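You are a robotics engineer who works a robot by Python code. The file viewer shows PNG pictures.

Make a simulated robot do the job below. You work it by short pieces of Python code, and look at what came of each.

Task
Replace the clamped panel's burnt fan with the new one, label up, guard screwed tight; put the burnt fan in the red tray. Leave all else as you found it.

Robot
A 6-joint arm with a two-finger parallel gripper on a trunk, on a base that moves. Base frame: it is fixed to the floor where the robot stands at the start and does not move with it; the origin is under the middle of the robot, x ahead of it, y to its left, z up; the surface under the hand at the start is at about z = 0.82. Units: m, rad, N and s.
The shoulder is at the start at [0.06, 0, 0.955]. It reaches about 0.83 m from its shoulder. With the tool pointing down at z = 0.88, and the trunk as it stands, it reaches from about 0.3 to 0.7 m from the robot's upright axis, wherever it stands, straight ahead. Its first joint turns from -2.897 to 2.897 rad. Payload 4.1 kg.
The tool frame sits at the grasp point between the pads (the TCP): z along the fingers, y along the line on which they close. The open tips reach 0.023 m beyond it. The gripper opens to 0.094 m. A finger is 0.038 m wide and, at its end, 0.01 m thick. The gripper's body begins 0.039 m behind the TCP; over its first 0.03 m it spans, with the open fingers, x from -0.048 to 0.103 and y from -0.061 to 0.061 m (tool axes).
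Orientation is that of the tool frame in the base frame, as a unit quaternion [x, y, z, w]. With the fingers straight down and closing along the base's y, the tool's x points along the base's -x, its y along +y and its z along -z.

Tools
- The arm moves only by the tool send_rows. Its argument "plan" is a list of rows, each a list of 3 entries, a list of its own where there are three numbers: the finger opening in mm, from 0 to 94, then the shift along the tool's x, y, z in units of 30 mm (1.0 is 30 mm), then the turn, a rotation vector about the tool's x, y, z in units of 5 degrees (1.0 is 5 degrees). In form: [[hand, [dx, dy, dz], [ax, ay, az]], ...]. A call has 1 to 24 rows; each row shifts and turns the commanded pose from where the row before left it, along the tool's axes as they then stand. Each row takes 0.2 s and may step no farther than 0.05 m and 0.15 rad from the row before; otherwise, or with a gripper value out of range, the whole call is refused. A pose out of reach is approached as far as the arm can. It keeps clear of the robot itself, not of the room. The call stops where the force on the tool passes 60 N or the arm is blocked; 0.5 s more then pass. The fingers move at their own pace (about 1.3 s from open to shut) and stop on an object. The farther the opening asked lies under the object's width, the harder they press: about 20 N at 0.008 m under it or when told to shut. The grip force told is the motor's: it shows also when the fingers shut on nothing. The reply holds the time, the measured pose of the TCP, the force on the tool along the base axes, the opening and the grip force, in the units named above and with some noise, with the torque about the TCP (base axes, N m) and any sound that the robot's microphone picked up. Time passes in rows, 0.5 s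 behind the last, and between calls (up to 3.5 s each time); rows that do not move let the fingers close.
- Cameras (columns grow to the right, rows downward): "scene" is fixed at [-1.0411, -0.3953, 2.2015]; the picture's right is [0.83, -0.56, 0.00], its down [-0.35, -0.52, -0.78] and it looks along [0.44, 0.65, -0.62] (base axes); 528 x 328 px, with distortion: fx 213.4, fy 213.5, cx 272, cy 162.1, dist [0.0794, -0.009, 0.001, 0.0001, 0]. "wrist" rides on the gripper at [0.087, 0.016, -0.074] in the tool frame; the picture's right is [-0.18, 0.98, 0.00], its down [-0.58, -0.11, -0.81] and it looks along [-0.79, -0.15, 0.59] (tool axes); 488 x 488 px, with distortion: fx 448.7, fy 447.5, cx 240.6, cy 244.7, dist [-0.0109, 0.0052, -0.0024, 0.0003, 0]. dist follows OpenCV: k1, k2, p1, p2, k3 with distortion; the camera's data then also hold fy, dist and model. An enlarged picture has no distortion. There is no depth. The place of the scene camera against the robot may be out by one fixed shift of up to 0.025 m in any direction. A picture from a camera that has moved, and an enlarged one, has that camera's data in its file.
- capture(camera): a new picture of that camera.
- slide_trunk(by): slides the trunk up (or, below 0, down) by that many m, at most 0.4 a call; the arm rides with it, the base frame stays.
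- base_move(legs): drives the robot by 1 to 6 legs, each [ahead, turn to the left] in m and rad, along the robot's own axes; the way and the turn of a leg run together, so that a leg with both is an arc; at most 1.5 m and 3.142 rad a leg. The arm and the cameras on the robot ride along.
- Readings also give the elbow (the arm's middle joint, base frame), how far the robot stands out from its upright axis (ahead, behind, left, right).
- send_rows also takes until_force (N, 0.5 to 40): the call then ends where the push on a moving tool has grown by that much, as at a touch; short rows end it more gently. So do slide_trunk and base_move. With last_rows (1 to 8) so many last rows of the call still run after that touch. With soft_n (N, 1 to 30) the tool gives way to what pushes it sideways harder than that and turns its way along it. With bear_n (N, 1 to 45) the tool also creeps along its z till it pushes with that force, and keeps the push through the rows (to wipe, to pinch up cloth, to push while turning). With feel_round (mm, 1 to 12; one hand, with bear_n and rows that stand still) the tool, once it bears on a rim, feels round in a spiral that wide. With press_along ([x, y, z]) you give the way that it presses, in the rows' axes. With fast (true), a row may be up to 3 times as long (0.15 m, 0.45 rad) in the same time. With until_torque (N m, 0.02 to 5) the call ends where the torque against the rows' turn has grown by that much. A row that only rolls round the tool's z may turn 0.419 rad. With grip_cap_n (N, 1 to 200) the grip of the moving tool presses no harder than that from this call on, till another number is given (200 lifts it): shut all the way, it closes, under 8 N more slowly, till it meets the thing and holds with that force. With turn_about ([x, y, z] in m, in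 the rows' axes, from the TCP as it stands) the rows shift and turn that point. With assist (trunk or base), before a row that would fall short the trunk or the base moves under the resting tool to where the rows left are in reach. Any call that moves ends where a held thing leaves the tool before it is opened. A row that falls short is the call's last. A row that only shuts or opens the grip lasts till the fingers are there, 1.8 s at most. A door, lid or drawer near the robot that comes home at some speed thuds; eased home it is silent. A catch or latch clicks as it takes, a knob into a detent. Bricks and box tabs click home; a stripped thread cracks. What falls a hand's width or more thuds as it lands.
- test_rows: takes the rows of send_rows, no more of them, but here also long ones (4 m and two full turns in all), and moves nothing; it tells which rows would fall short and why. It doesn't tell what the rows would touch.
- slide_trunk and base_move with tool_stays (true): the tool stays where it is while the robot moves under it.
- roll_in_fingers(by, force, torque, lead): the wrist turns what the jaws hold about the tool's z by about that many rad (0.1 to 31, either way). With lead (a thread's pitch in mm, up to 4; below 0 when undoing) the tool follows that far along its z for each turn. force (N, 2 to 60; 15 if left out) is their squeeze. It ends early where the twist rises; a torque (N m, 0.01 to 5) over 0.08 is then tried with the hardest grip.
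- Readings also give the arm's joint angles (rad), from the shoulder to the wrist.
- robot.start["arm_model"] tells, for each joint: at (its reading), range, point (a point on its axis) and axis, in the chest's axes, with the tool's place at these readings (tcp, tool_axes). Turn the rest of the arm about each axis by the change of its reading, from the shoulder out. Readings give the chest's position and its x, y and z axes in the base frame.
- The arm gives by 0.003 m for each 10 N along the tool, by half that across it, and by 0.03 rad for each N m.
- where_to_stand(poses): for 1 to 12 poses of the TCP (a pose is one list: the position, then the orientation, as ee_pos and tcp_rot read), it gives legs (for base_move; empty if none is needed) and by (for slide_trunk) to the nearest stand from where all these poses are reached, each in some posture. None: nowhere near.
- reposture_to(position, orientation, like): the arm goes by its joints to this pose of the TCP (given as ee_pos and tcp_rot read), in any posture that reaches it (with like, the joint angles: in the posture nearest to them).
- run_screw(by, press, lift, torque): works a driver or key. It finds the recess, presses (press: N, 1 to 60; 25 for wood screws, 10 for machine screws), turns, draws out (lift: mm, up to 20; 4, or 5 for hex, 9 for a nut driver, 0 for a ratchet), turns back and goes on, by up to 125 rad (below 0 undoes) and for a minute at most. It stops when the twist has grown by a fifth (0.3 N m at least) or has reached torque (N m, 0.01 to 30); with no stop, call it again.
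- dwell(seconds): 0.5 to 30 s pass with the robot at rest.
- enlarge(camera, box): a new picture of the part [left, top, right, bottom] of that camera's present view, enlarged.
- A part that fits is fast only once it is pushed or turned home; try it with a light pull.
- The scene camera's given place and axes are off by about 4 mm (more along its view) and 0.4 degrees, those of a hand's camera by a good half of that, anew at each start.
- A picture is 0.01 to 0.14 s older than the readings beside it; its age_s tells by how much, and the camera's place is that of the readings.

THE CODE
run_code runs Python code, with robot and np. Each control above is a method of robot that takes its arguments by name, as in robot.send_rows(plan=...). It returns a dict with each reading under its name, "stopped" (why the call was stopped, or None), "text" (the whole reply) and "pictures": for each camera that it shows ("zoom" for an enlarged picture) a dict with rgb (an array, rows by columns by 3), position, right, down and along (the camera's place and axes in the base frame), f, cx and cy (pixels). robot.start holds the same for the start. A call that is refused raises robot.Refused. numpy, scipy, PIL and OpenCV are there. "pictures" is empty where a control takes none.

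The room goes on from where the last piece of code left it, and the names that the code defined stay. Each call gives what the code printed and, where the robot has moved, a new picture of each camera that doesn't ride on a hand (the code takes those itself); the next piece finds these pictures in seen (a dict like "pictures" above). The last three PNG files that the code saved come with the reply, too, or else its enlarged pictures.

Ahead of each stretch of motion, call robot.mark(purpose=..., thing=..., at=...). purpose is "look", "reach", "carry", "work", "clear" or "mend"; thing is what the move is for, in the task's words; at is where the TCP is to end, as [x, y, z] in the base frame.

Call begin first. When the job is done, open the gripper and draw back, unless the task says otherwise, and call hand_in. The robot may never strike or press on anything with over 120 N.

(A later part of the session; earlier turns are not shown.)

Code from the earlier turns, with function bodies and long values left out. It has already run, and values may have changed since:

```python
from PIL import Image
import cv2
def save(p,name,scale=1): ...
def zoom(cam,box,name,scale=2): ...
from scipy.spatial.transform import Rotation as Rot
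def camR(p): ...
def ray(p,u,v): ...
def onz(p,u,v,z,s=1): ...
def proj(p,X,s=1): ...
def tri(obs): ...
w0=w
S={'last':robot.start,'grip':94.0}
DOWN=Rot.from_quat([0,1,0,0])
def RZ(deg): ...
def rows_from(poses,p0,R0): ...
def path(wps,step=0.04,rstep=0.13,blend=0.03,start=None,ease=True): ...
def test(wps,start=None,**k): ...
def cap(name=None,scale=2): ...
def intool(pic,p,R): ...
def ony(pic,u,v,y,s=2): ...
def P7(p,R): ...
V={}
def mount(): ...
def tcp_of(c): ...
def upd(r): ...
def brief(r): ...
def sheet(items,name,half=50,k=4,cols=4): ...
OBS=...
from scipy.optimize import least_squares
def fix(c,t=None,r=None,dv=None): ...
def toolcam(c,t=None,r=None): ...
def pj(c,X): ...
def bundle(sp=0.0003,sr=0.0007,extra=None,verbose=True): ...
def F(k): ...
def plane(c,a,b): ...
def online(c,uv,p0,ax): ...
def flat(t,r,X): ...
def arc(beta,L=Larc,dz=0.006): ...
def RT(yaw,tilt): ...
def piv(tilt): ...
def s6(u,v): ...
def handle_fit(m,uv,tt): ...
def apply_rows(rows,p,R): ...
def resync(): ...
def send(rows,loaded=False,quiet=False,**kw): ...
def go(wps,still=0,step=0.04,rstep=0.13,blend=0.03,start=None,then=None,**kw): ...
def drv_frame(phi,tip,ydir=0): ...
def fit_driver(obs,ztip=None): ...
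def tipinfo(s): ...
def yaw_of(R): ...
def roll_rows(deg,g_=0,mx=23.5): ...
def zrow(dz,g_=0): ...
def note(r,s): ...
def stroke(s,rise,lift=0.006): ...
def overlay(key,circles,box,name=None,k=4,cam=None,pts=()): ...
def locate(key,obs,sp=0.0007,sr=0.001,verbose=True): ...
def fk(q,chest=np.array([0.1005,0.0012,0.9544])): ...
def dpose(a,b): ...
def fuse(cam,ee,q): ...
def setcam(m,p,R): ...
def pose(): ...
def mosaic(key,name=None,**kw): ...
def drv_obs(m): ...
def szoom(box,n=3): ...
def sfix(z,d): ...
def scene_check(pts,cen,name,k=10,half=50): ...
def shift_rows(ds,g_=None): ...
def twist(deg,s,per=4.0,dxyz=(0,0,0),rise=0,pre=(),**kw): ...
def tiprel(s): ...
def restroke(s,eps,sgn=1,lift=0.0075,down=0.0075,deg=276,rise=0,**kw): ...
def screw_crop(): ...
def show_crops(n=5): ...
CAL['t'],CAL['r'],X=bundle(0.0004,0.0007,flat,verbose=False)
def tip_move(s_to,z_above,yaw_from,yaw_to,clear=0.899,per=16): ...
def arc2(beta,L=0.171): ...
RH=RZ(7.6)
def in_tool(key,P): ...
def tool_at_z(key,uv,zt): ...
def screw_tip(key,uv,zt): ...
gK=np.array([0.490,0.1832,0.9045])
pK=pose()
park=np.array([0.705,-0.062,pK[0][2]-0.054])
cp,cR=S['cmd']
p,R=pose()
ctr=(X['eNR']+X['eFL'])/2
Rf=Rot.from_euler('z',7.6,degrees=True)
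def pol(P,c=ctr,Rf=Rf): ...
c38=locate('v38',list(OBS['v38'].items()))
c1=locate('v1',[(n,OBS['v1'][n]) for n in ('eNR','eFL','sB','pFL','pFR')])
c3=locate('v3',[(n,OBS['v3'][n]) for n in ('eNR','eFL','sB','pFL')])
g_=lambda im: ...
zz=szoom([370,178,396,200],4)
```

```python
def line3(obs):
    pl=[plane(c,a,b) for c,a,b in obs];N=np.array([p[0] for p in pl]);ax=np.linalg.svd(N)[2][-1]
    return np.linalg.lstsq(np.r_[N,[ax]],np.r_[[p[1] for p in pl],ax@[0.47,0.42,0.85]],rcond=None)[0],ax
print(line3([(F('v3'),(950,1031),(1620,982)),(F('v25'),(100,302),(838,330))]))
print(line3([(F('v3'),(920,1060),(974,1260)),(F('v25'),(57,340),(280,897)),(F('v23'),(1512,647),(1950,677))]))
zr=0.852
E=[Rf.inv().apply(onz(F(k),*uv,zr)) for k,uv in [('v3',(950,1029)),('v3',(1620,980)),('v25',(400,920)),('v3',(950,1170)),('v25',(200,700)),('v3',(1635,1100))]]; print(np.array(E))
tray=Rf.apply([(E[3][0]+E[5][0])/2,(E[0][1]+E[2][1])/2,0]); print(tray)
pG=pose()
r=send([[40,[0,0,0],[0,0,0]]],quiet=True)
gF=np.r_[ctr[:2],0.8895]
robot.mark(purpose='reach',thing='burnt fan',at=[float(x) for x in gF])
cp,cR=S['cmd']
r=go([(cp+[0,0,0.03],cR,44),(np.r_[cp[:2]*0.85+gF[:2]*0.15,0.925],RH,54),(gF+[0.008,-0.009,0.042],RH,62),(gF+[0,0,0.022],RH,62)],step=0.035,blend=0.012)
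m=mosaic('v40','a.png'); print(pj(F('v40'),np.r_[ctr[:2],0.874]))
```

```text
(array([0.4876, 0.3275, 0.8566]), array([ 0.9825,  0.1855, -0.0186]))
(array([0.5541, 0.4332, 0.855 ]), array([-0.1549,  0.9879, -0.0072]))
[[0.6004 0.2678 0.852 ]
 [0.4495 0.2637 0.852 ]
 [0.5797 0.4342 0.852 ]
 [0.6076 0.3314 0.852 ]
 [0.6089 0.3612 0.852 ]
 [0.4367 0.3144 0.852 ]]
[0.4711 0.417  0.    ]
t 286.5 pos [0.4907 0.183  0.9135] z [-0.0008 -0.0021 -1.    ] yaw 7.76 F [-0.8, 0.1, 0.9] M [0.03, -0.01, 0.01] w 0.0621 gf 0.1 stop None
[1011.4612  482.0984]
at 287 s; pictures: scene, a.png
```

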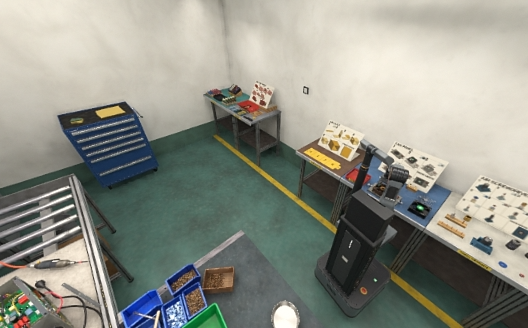

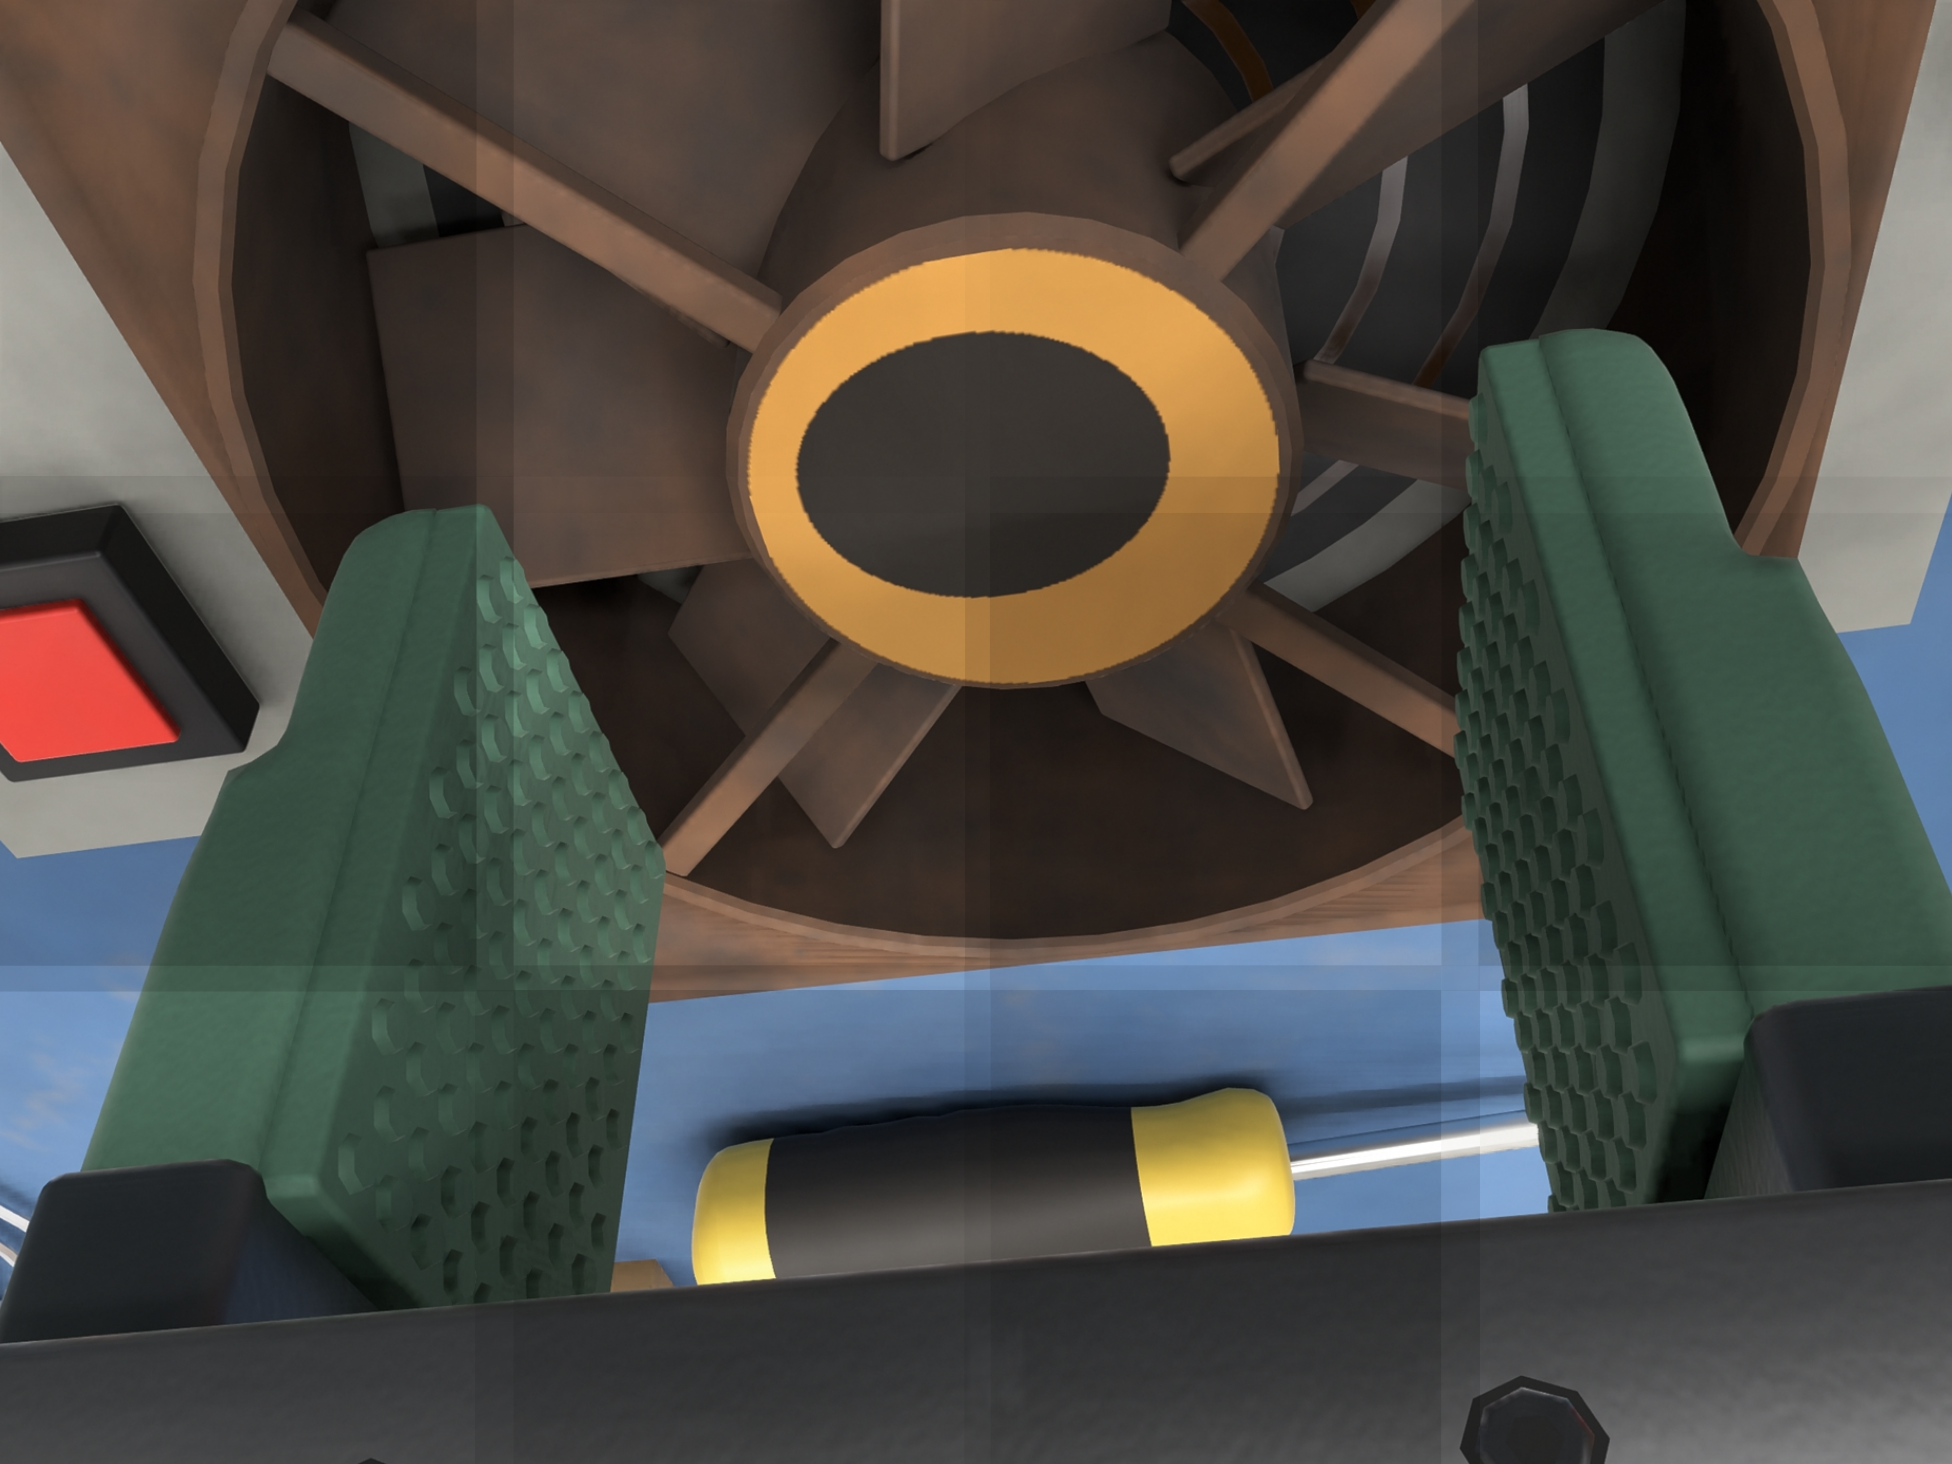

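```python
r=send([[62,[0.0002/0.03,0.0003/0.03,0.009/0.03],[0,0,0]],[62,[0,0,0.008/0.03],[0,0,0]],[62,[0,0,0.004/0.03],[0,0,0]],[62,[0,0,0.0035/0.03],[0,0,0]]],until_force=4)
if not r['stopped']:
    r=send([[0,[0,0,0],[0,0,0]]]); pF=pose()
    m=mosaic('v41','a.png',show=0.6)
    robot.mark(purpose='carry',thing='burnt fan',at=[0.471,0.413,0.877])
    r=send(zrow(0.004)+zrow(0.006),until_force=12,loaded=True)
    m=mosaic('v42','b.png',show=0.6)
```

```text
t 288.0 pos [0.4909 0.1841 0.8886] z [-0.0004  0.0004 -1.    ] yaw 7.76 F [0.7, -0.4, 2.1] M [0.02, -0.04, -0.01] w 0.062 gf 0.0 stop None
t 289.2 pos [0.4904 0.1838 0.8886] z [-0.      0.0005 -1.    ] yaw 7.67 F [0.2, -0.9, 0.7] M [0.0, -0.04, 0.04] w 0.0437 gf 19.7 stop None
   > mean force: [0.08, -0.8, 1.28]
t 290.1 pos [0.4903 0.1837 0.896 ] z [-0.0008  0.0003 -1.    ] yaw 7.72 F [0.8, 1.1, -2.5] M [-0.01, 0.02, 0.01] w 0.0437 gf 20.7 stop None
at 290 s; pictures: scene, a.png, b.png
```

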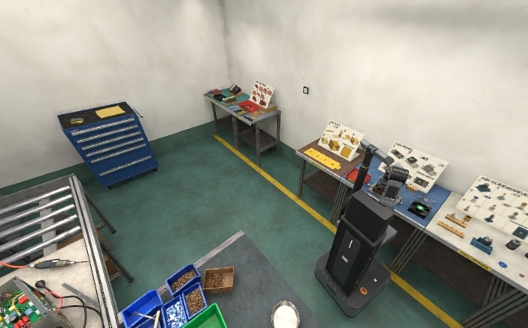

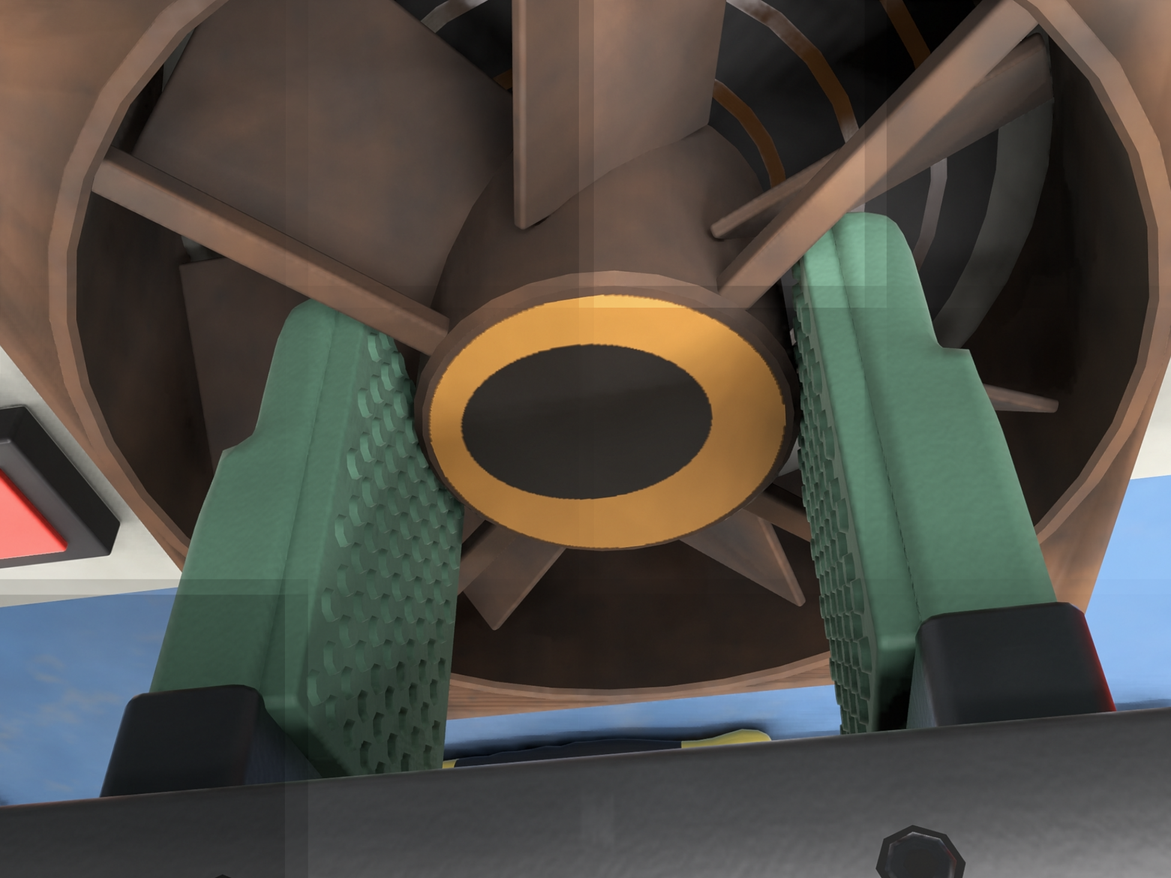

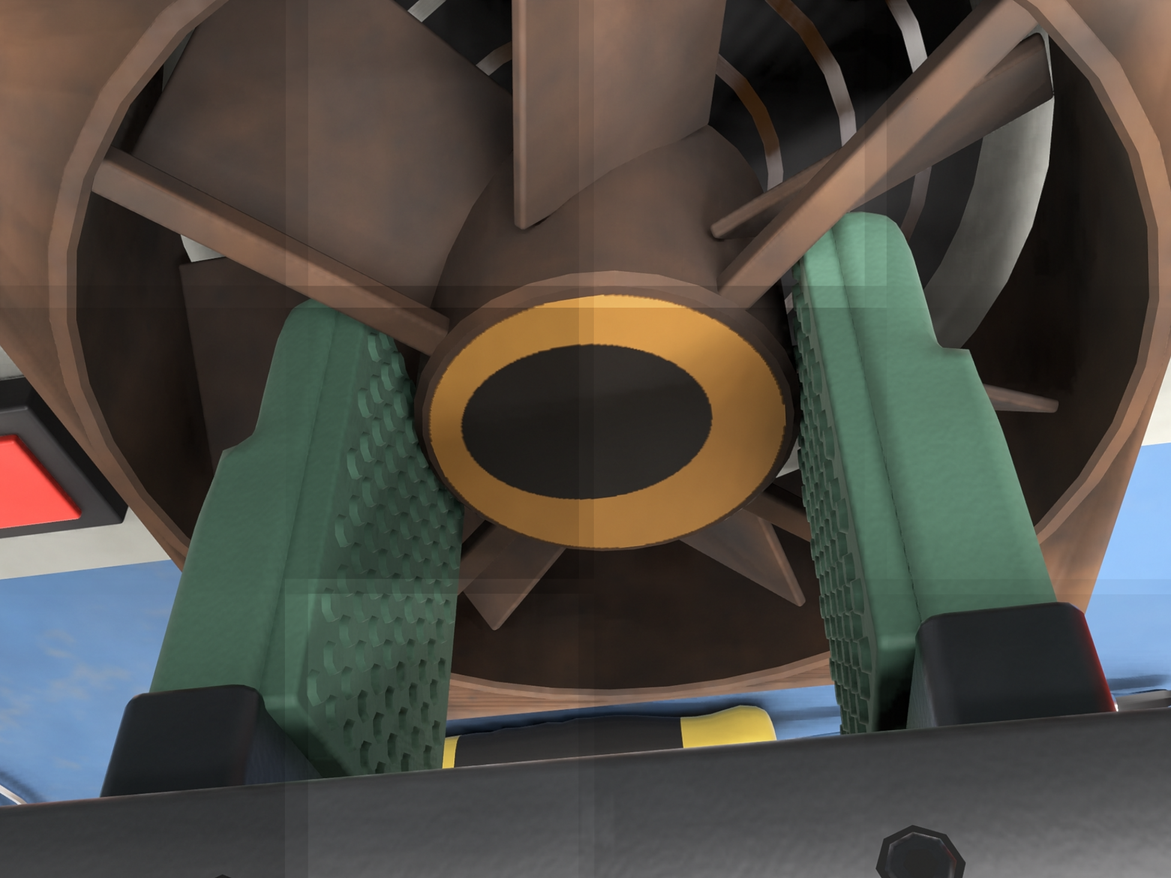

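```python
cp,cR=S['cmd']; tr=np.array([0.472,0.413]); RTy=RZ(9)
r=go([(np.r_[cp[:2],0.935],RH),(np.r_[tr,0.935],RTy),(np.r_[tr,0.886],RTy)],step=0.028,blend=0.014,loaded=True)
r=send(zrow(-0.002)*7,until_force=3,loaded=True)
m=mosaic('v43','a.png',show=0.6)
z=zoom('scene',[338,160,412,206],'b.png')
```

```text
t 293.2 pos [0.4718 0.4138 0.8859] z [ 0.0024 -0.0037 -1.    ] yaw 9.07 F [1.0, -0.6, -3.6] M [0.01, 0.03, -0.02] w 0.0435 gf 19.6 stop None
t 295.1 pos [0.4705 0.4135 0.8765] z [ 0.0007 -0.0001 -1.    ] yaw 9.06 F [-0.7, -0.9, -2.2] M [-0.02, -0.05, 0.0] w 0.0435 gf 19.9 stop stopped in row 7: the force on the tool changed by as much as was asked; the commanded pose now lies on the row's line, as far along as the tool got
   > stopped in row 7: the force on the tool changed by as much as was asked; the commanded pose now lies on the row's line, as far along as the tool got
at 295 s; pictures: scene, a.png, b.png
```

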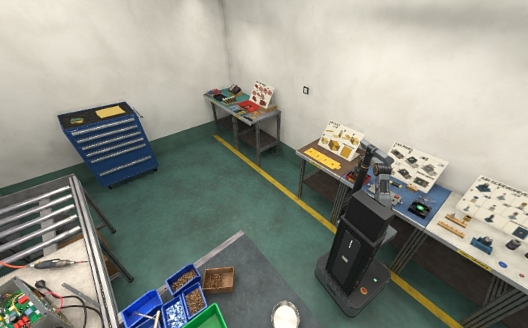

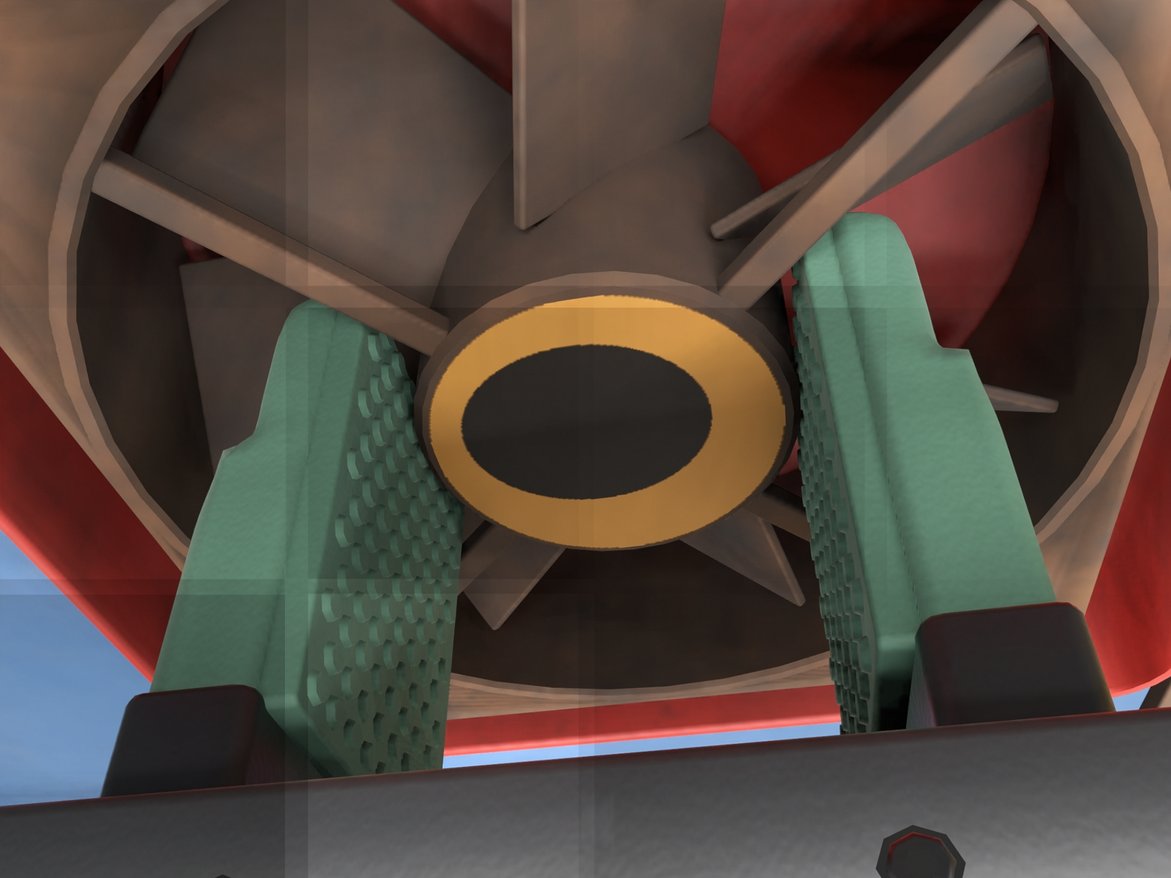

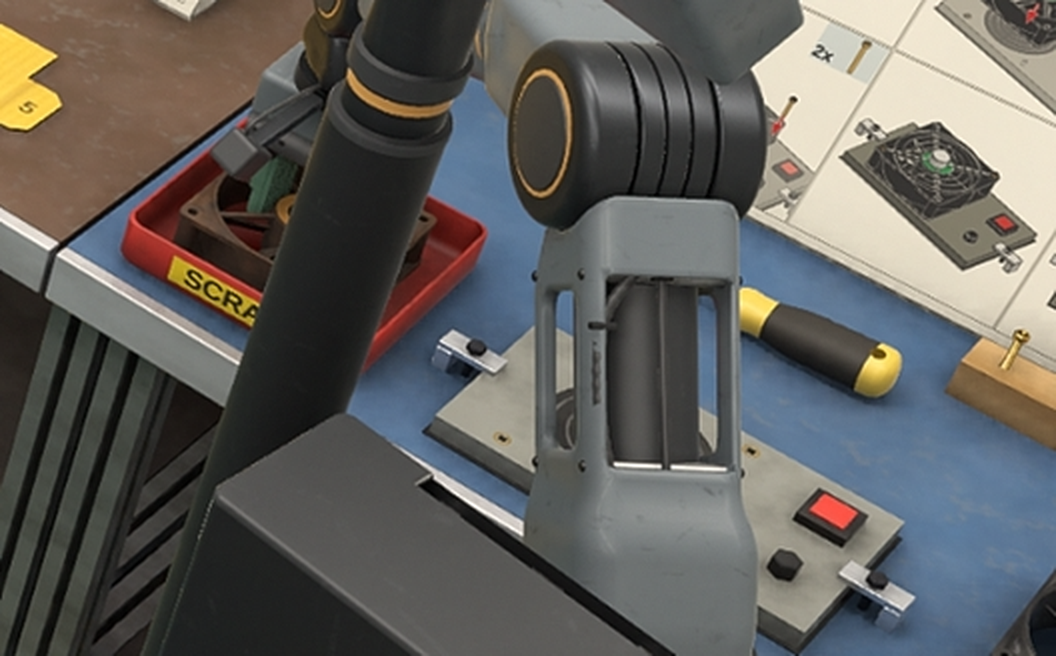

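```python
c0=fix(w0); H=[onz(c0,*a,0.8575,2) for a in [(665,188),(337,281),(713,414),(454,469)]]; print(H)
H=[h+X['nFL']-H[2] for h in H]; nc=np.mean(H,0); d=(H[0]-H[1]+H[2]-H[3]); nyaw=np.degrees(np.arctan2(-d[0],d[1])); d=(H[2]-H[0]+H[3]-H[1]); print(nc,nyaw,np.degrees(np.arctan2(d[1],d[0])))
r=send(zrow(-0.0013)+[[60,[0,0,0],[0,0,0]]])
gN=np.r_[nc[:2],0.8735]
robot.mark(purpose='reach',thing='new fan',at=[float(x) for x in gN])
cp,cR=S['cmd']
r=go([(cp+[0,0,0.045],cR,62),([0.475,0.33,0.955],RZ(9),62),([0.49,0.19,0.96],RZ(9),62)],step=0.035,blend=0.014)
m=mosaic('v44','a.png')
z=zoom('scene',[338,160,412,206],'b.png')
```

```text
[array([ 0.499 , -0.0453,  0.8575]), array([ 0.5149, -0.1491,  0.8575]), array([ 0.6021, -0.0299,  0.8575]), array([ 0.618 , -0.133 ,  0.8575])]
[ 0.5591 -0.0873  0.857 ] 8.710403794178644 8.691851465112784
t 295.9 pos [0.4704 0.4139 0.8761] z [ 0.      0.0004 -1.    ] yaw 9.03 F [-0.5, -0.2, 2.6] M [0.02, -0.02, 0.0] w 0.0595 gf 0.2 stop None
t 298.1 pos [0.4912 0.1876 0.9607] z [-0.0002  0.0007 -1.    ] yaw 9.09 F [0.0, 1.1, 0.1] M [-0.01, -0.01, -0.03] w 0.0626 gf 0.1 stop None
at 298 s; pictures: scene, a.png, b.png
```

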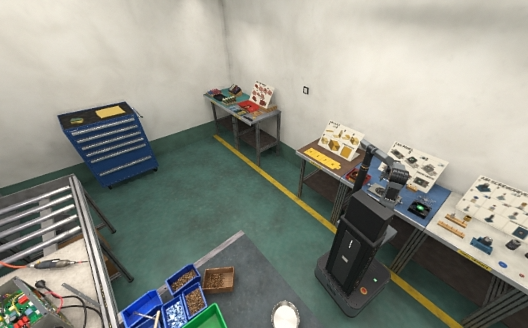

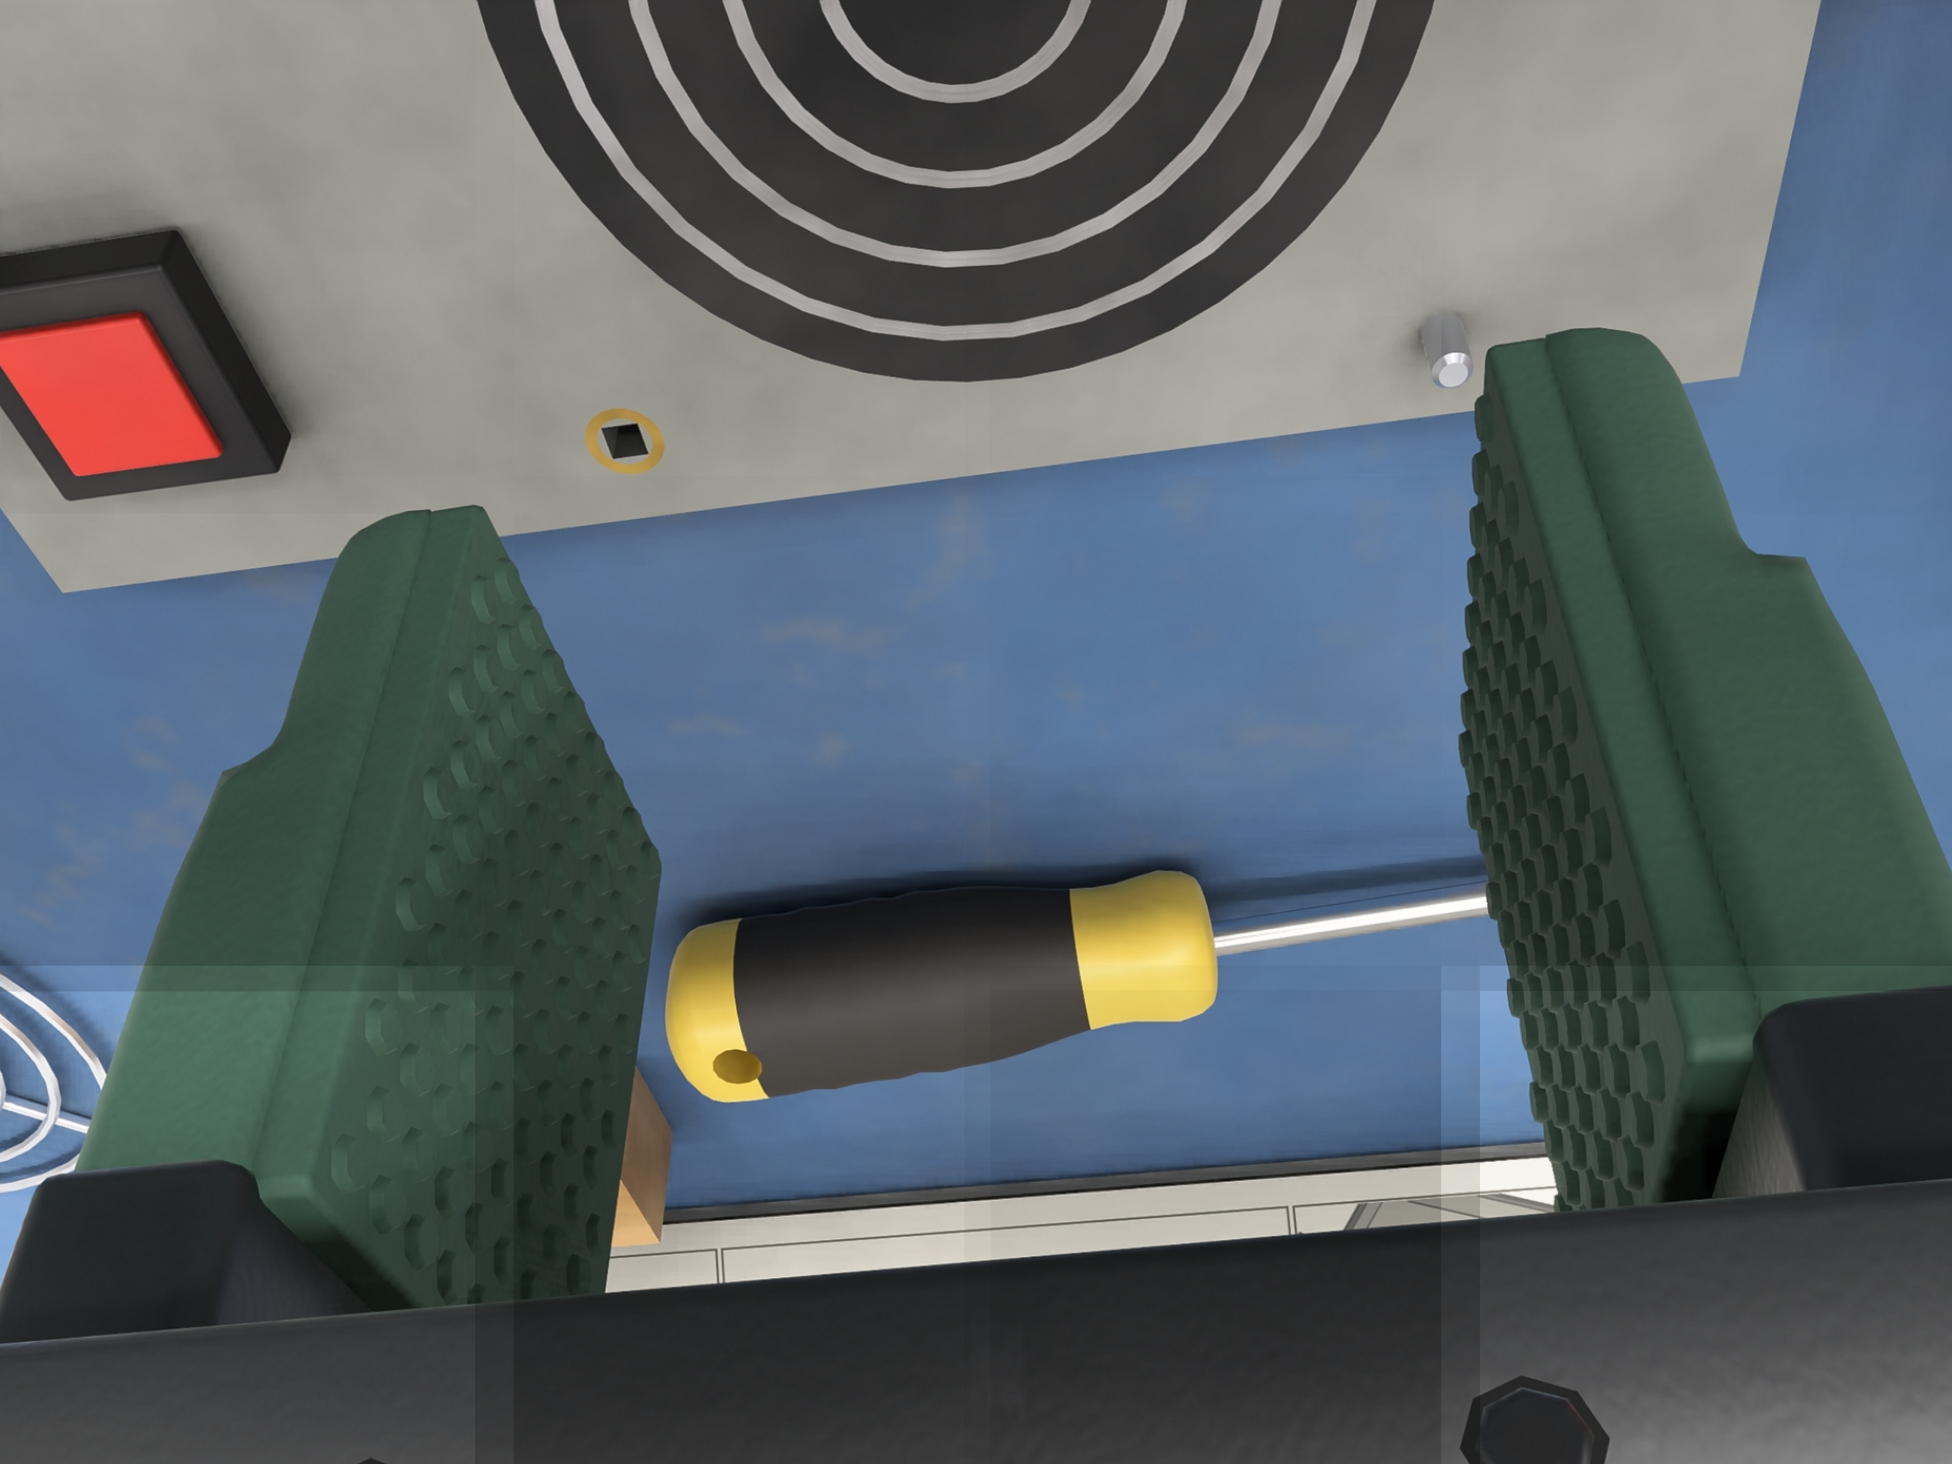

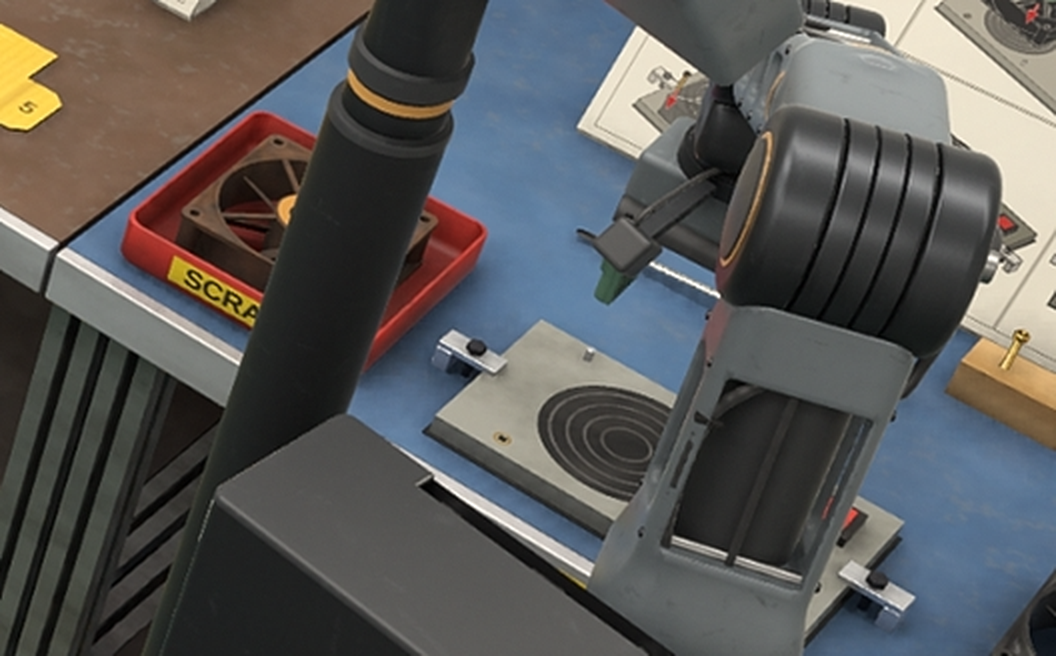

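```python
OBS['v44']=dict(pFR=(63,592),pFL=(1739,376),r1=(222,455),r2=(77,477),b3=(660,1243))
c=locate('v44',list(OBS['v44'].items())); hb=onz(c,625,441,X['pFR'][2]); print(hb,X['sB'],[onz(c,1453,373,z_) for z_ in (0.842,0.843,0.844)],X['eFL'])
RN=RZ(8.7)
r=go([(gN+[-0.004,0.015,0.055],RN,62),(gN+[0,0,0.022],RN,62)],step=0.035,blend=0.014)
m=mosaic('v45','a.png'); print(pj(F('v45'),nc))
```

```text
v44 pose correction [-0.17  0.19 -0.16  0.1   0.65  0.5 ] res [ 1.4 -0.   0.1 -0.2  1.   1.1 -2.4 -0.6  0.1 -0.6]
[0.5492 0.1381 0.8361] [0.549  0.1382 0.8811] [array([0.5373, 0.2431, 0.842 ]), array([0.5366, 0.2428, 0.843 ]), array([0.5359, 0.2425, 0.844 ])] [0.5354 0.2422 0.8769]
t 300.6 pos [ 0.5606 -0.0868  0.8966] z [-0.0016  0.0046 -1.    ] yaw 8.58 F [-0.5, -0.1, 0.4] M [0.01, 0.02, -0.02] w 0.0626 gf 0.1 stop None
[997.0784 471.2815]
at 301 s; pictures: scene, a.png
```

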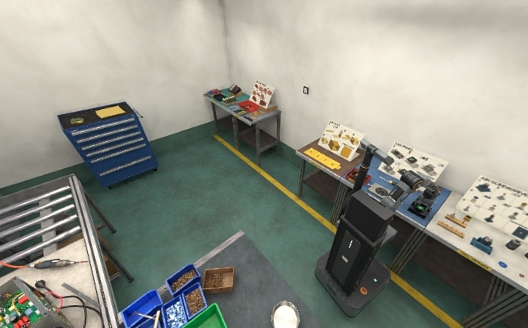

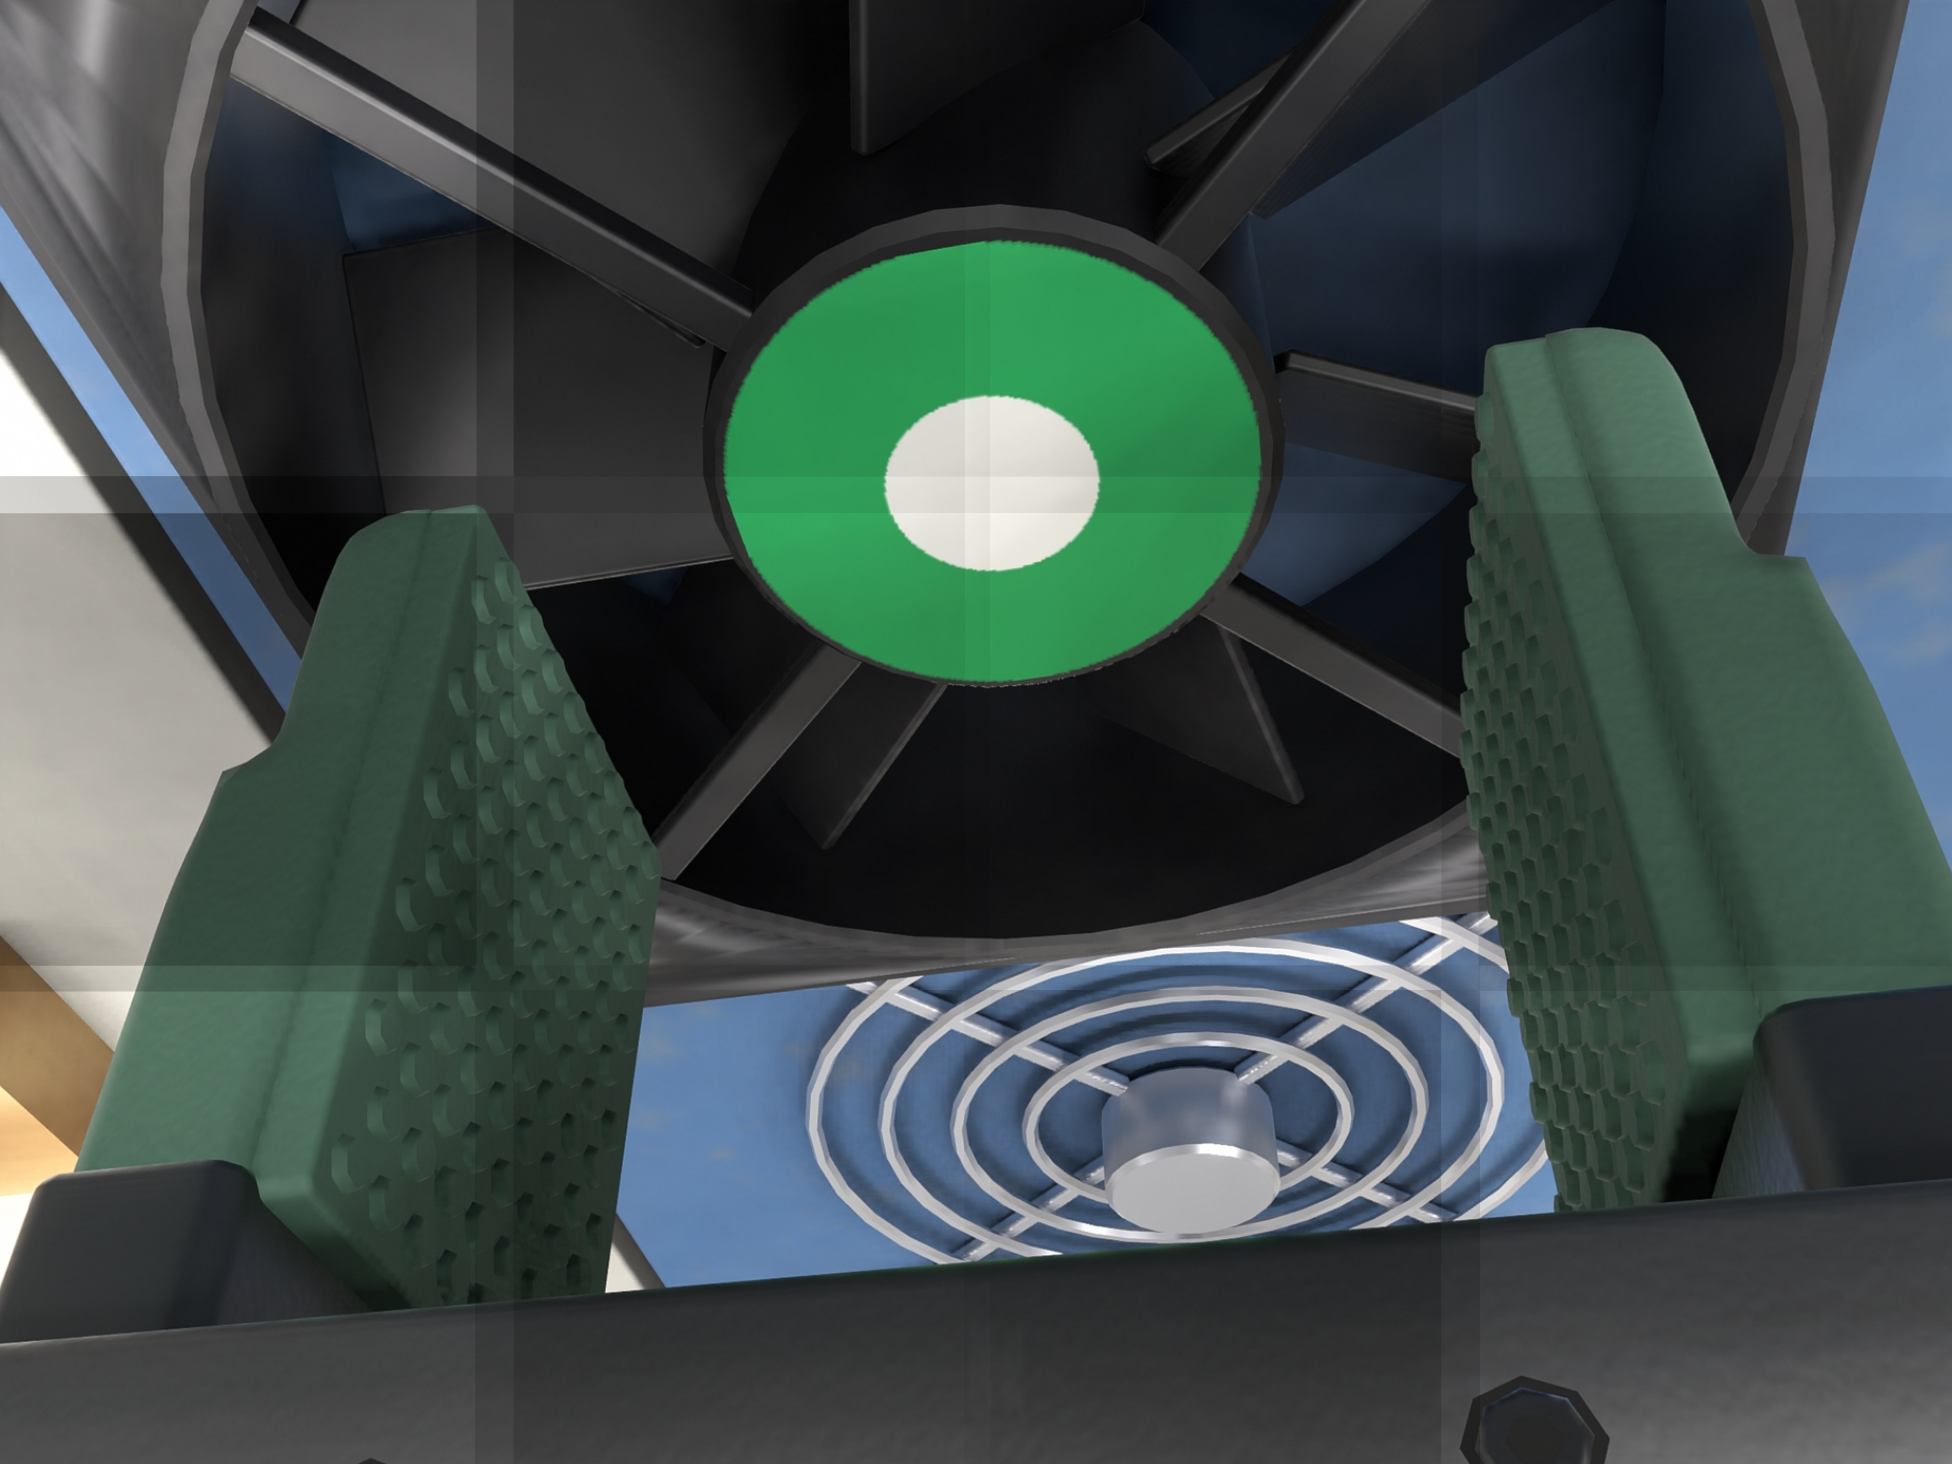

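```python
OBS['v40']=dict(pFR=(16,858),pFL=(1911,623),r1=(179,739),r2=(17,763))
c40=locate('v40',list(OBS['v40'].items()))
F40=dict(f1=((267,73),0),f2=((892,158),-0.0094),f3=((1306,808),-0.009),f4=((838,847),-0.009),f5=((686,876),0),f6=((367,252),-0.0278),f7=((1171,160),-0.0098))
FP={k:Rf.inv().apply(onz(c40,*uv,0.874+dz)-np.r_[ctr[:2],0.874]) for k,(uv,dz) in F40.items()}
def label_pts(m,green):
    im=cv2.GaussianBlur(m['rgb'],(0,0),1).astype(float); s_=im.sum(2)+30
    a=((im[...,1]-im[...,0])/s_ if green else (im[...,0]-im[...,2])/s_); mask=(a>(0.17 if green else 0.2)).astype(np.uint8)
    cs=max(cv2.findContours(mask[150:1000,600:1400].copy(),cv2.RETR_EXTERNAL,cv2.CHAIN_APPROX_NONE)[0],key=cv2.contourArea)[:,0]+[600,150]; return cs[::max(1,len(cs)//40)]
def fan_in_tool(key,obs,green,z0):
    tc=toolcam(V[key]); lp=label_pts(V[key],green); rays=[ray(tc,*q) for q in lp]
    def f(x):
        R=Rot.from_rotvec(x[3:])*DOWN; o=[pj(tc,x[:3]+R.apply(FP[k]))-uv for k,uv in obs.items()]; n=R.apply([0,0,1])
        e=[(np.linalg.norm(o_+d*((x[:3]-o_)@n)/(d@n)-x[:3])-S.get('RL',0.0203))/0.0002 for o_,d in rays]
        return np.r_[np.ravel(o)/1.5,e,x[3:5]/0.006]
    s=least_squares(f,[0,0,z0,0,0,0],x_scale=1e-3); n=2*len(obs)
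    print(key,'centre mm',(s.x[:3]*1e3).round(2),'rot mrad',(s.x[3:]*1e3).round(1),'res',s.fun[:n].round(1),'label',s.fun[n:-2].mean().round(2),s.fun[n:-2].std().round(2)); return s.x
lp=np.array([onz(c40,*q,0.874) for q in label_pts(V['v40'],False)]); s=least_squares(lambda x:np.linalg.norm(lp[:,:2]-x[:2],axis=1)-x[2],[*ctr[:2],0.02]); print(s.x,ctr); S['RL']=s.x[2]
FP={k:v+Rf.inv().apply(np.r_[ctr[:2]-s.x[:2],0]) for k,v in FP.items()}
x40=fan_in_tool('v40',{k:v[0] for k,v in F40.items()},False,0.04)
x41=fan_in_tool('v41',dict(f1=s6(91,192),f2=s6(524,229),f3=s6(801,604),f4=s6(496,629),f6=s6(180,265),f7=s6(711,226)),False,0.015)
x45=fan_in_tool('v45',dict(f1=(231,73),f2=(863,153),f3=(1297,803),f4=(828,848),f5=(674,880),f6=(343,257),f7=(1147,150)),True,0.04)
```

```text
v40 pose correction [ 0.05  0.06 -0.46 -0.39  0.36  1.03] res [ 1.7 -1.  -0.1 -0.7  0.8  1.4 -2.1  0. ]
[0.4908 0.1833 0.0202] [0.4902 0.1833 0.877 ]
v40 centre mm [-0.07  0.36 39.01] rot mrad [-2.1 -1.4  3.9] res [-0.   0.   0.   0.  -0.  -0.1 -0.  -0.  -0.   0.  -0.1  0.   0.  -0. ] label 0.0 0.23
v41 centre mm [-0.47 -0.1  14.2 ] rot mrad [-2.6  2.7 -4.7] res [ 0.4  0.2 -1.2 -1.5 -0.3  1.7  0.  -0.4 -0.8  1.6  1.2  1.2] label 0.05 0.35
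v45 centre mm [ 1.04 -1.05 38.52] rot mrad [ 4.3 -2.1 -7.9] res [ 0.2  1.   0.8 -0.6  0.  -0.1 -0.5  0.1 -0.1 -0.7  0.2 -0.7 -1.1 -0. ] label -0.13 0.25
at 301 s; pictures: none, as the robot has not moved
```

```python
a=-0.009/np.radians(5)
r=send([[62,[0.0011/0.03,-0.001/0.03,0.009/0.03],[0,0,a]],[62,[0,0,0.009/0.03],[0,0,0]],[60,[0,0,0.006/0.03],[0,0,0]],[0,[0,0,0],[0,0,0]]],loaded=True)
pN=pose()
m=mosaic('v46','b.png')
robot.mark(purpose='carry',thing='new fan',at=[float(x) for x in pF[0]])
cp,cR=S['cmd']; hov=np.r_[pF[0][:2],pN[0][2]+0.016+0.0135]
if 0.04<r['grip_width']<0.047:
    r=go([(cp+[0,0,0.055],RN),(hov+[0.004,-0.012,0.025],RH),(hov,RH)],step=0.028,blend=0.012,loaded=True)
    m=mosaic('v47','a.png')
save(V['v42'],'c.png')
```

```text
t 302.6 pos [ 0.559  -0.0879  0.8727] z [ 0.0002 -0.     -1.    ] yaw 8.99 F [-1.0, -1.1, 3.4] M [0.07, 0.03, 0.03] w 0.0434 gf 20.1 stop None
t 305.9 pos [0.4913 0.1848 0.9002] z [-0.0008 -0.0029 -1.    ] yaw 7.91 F [-0.3, 0.0, -2.8] M [-0.01, 0.02, 0.02] w 0.0434 gf 19.8 stop None
at 306 s; pictures: scene, b.png, a.png, c.png
```

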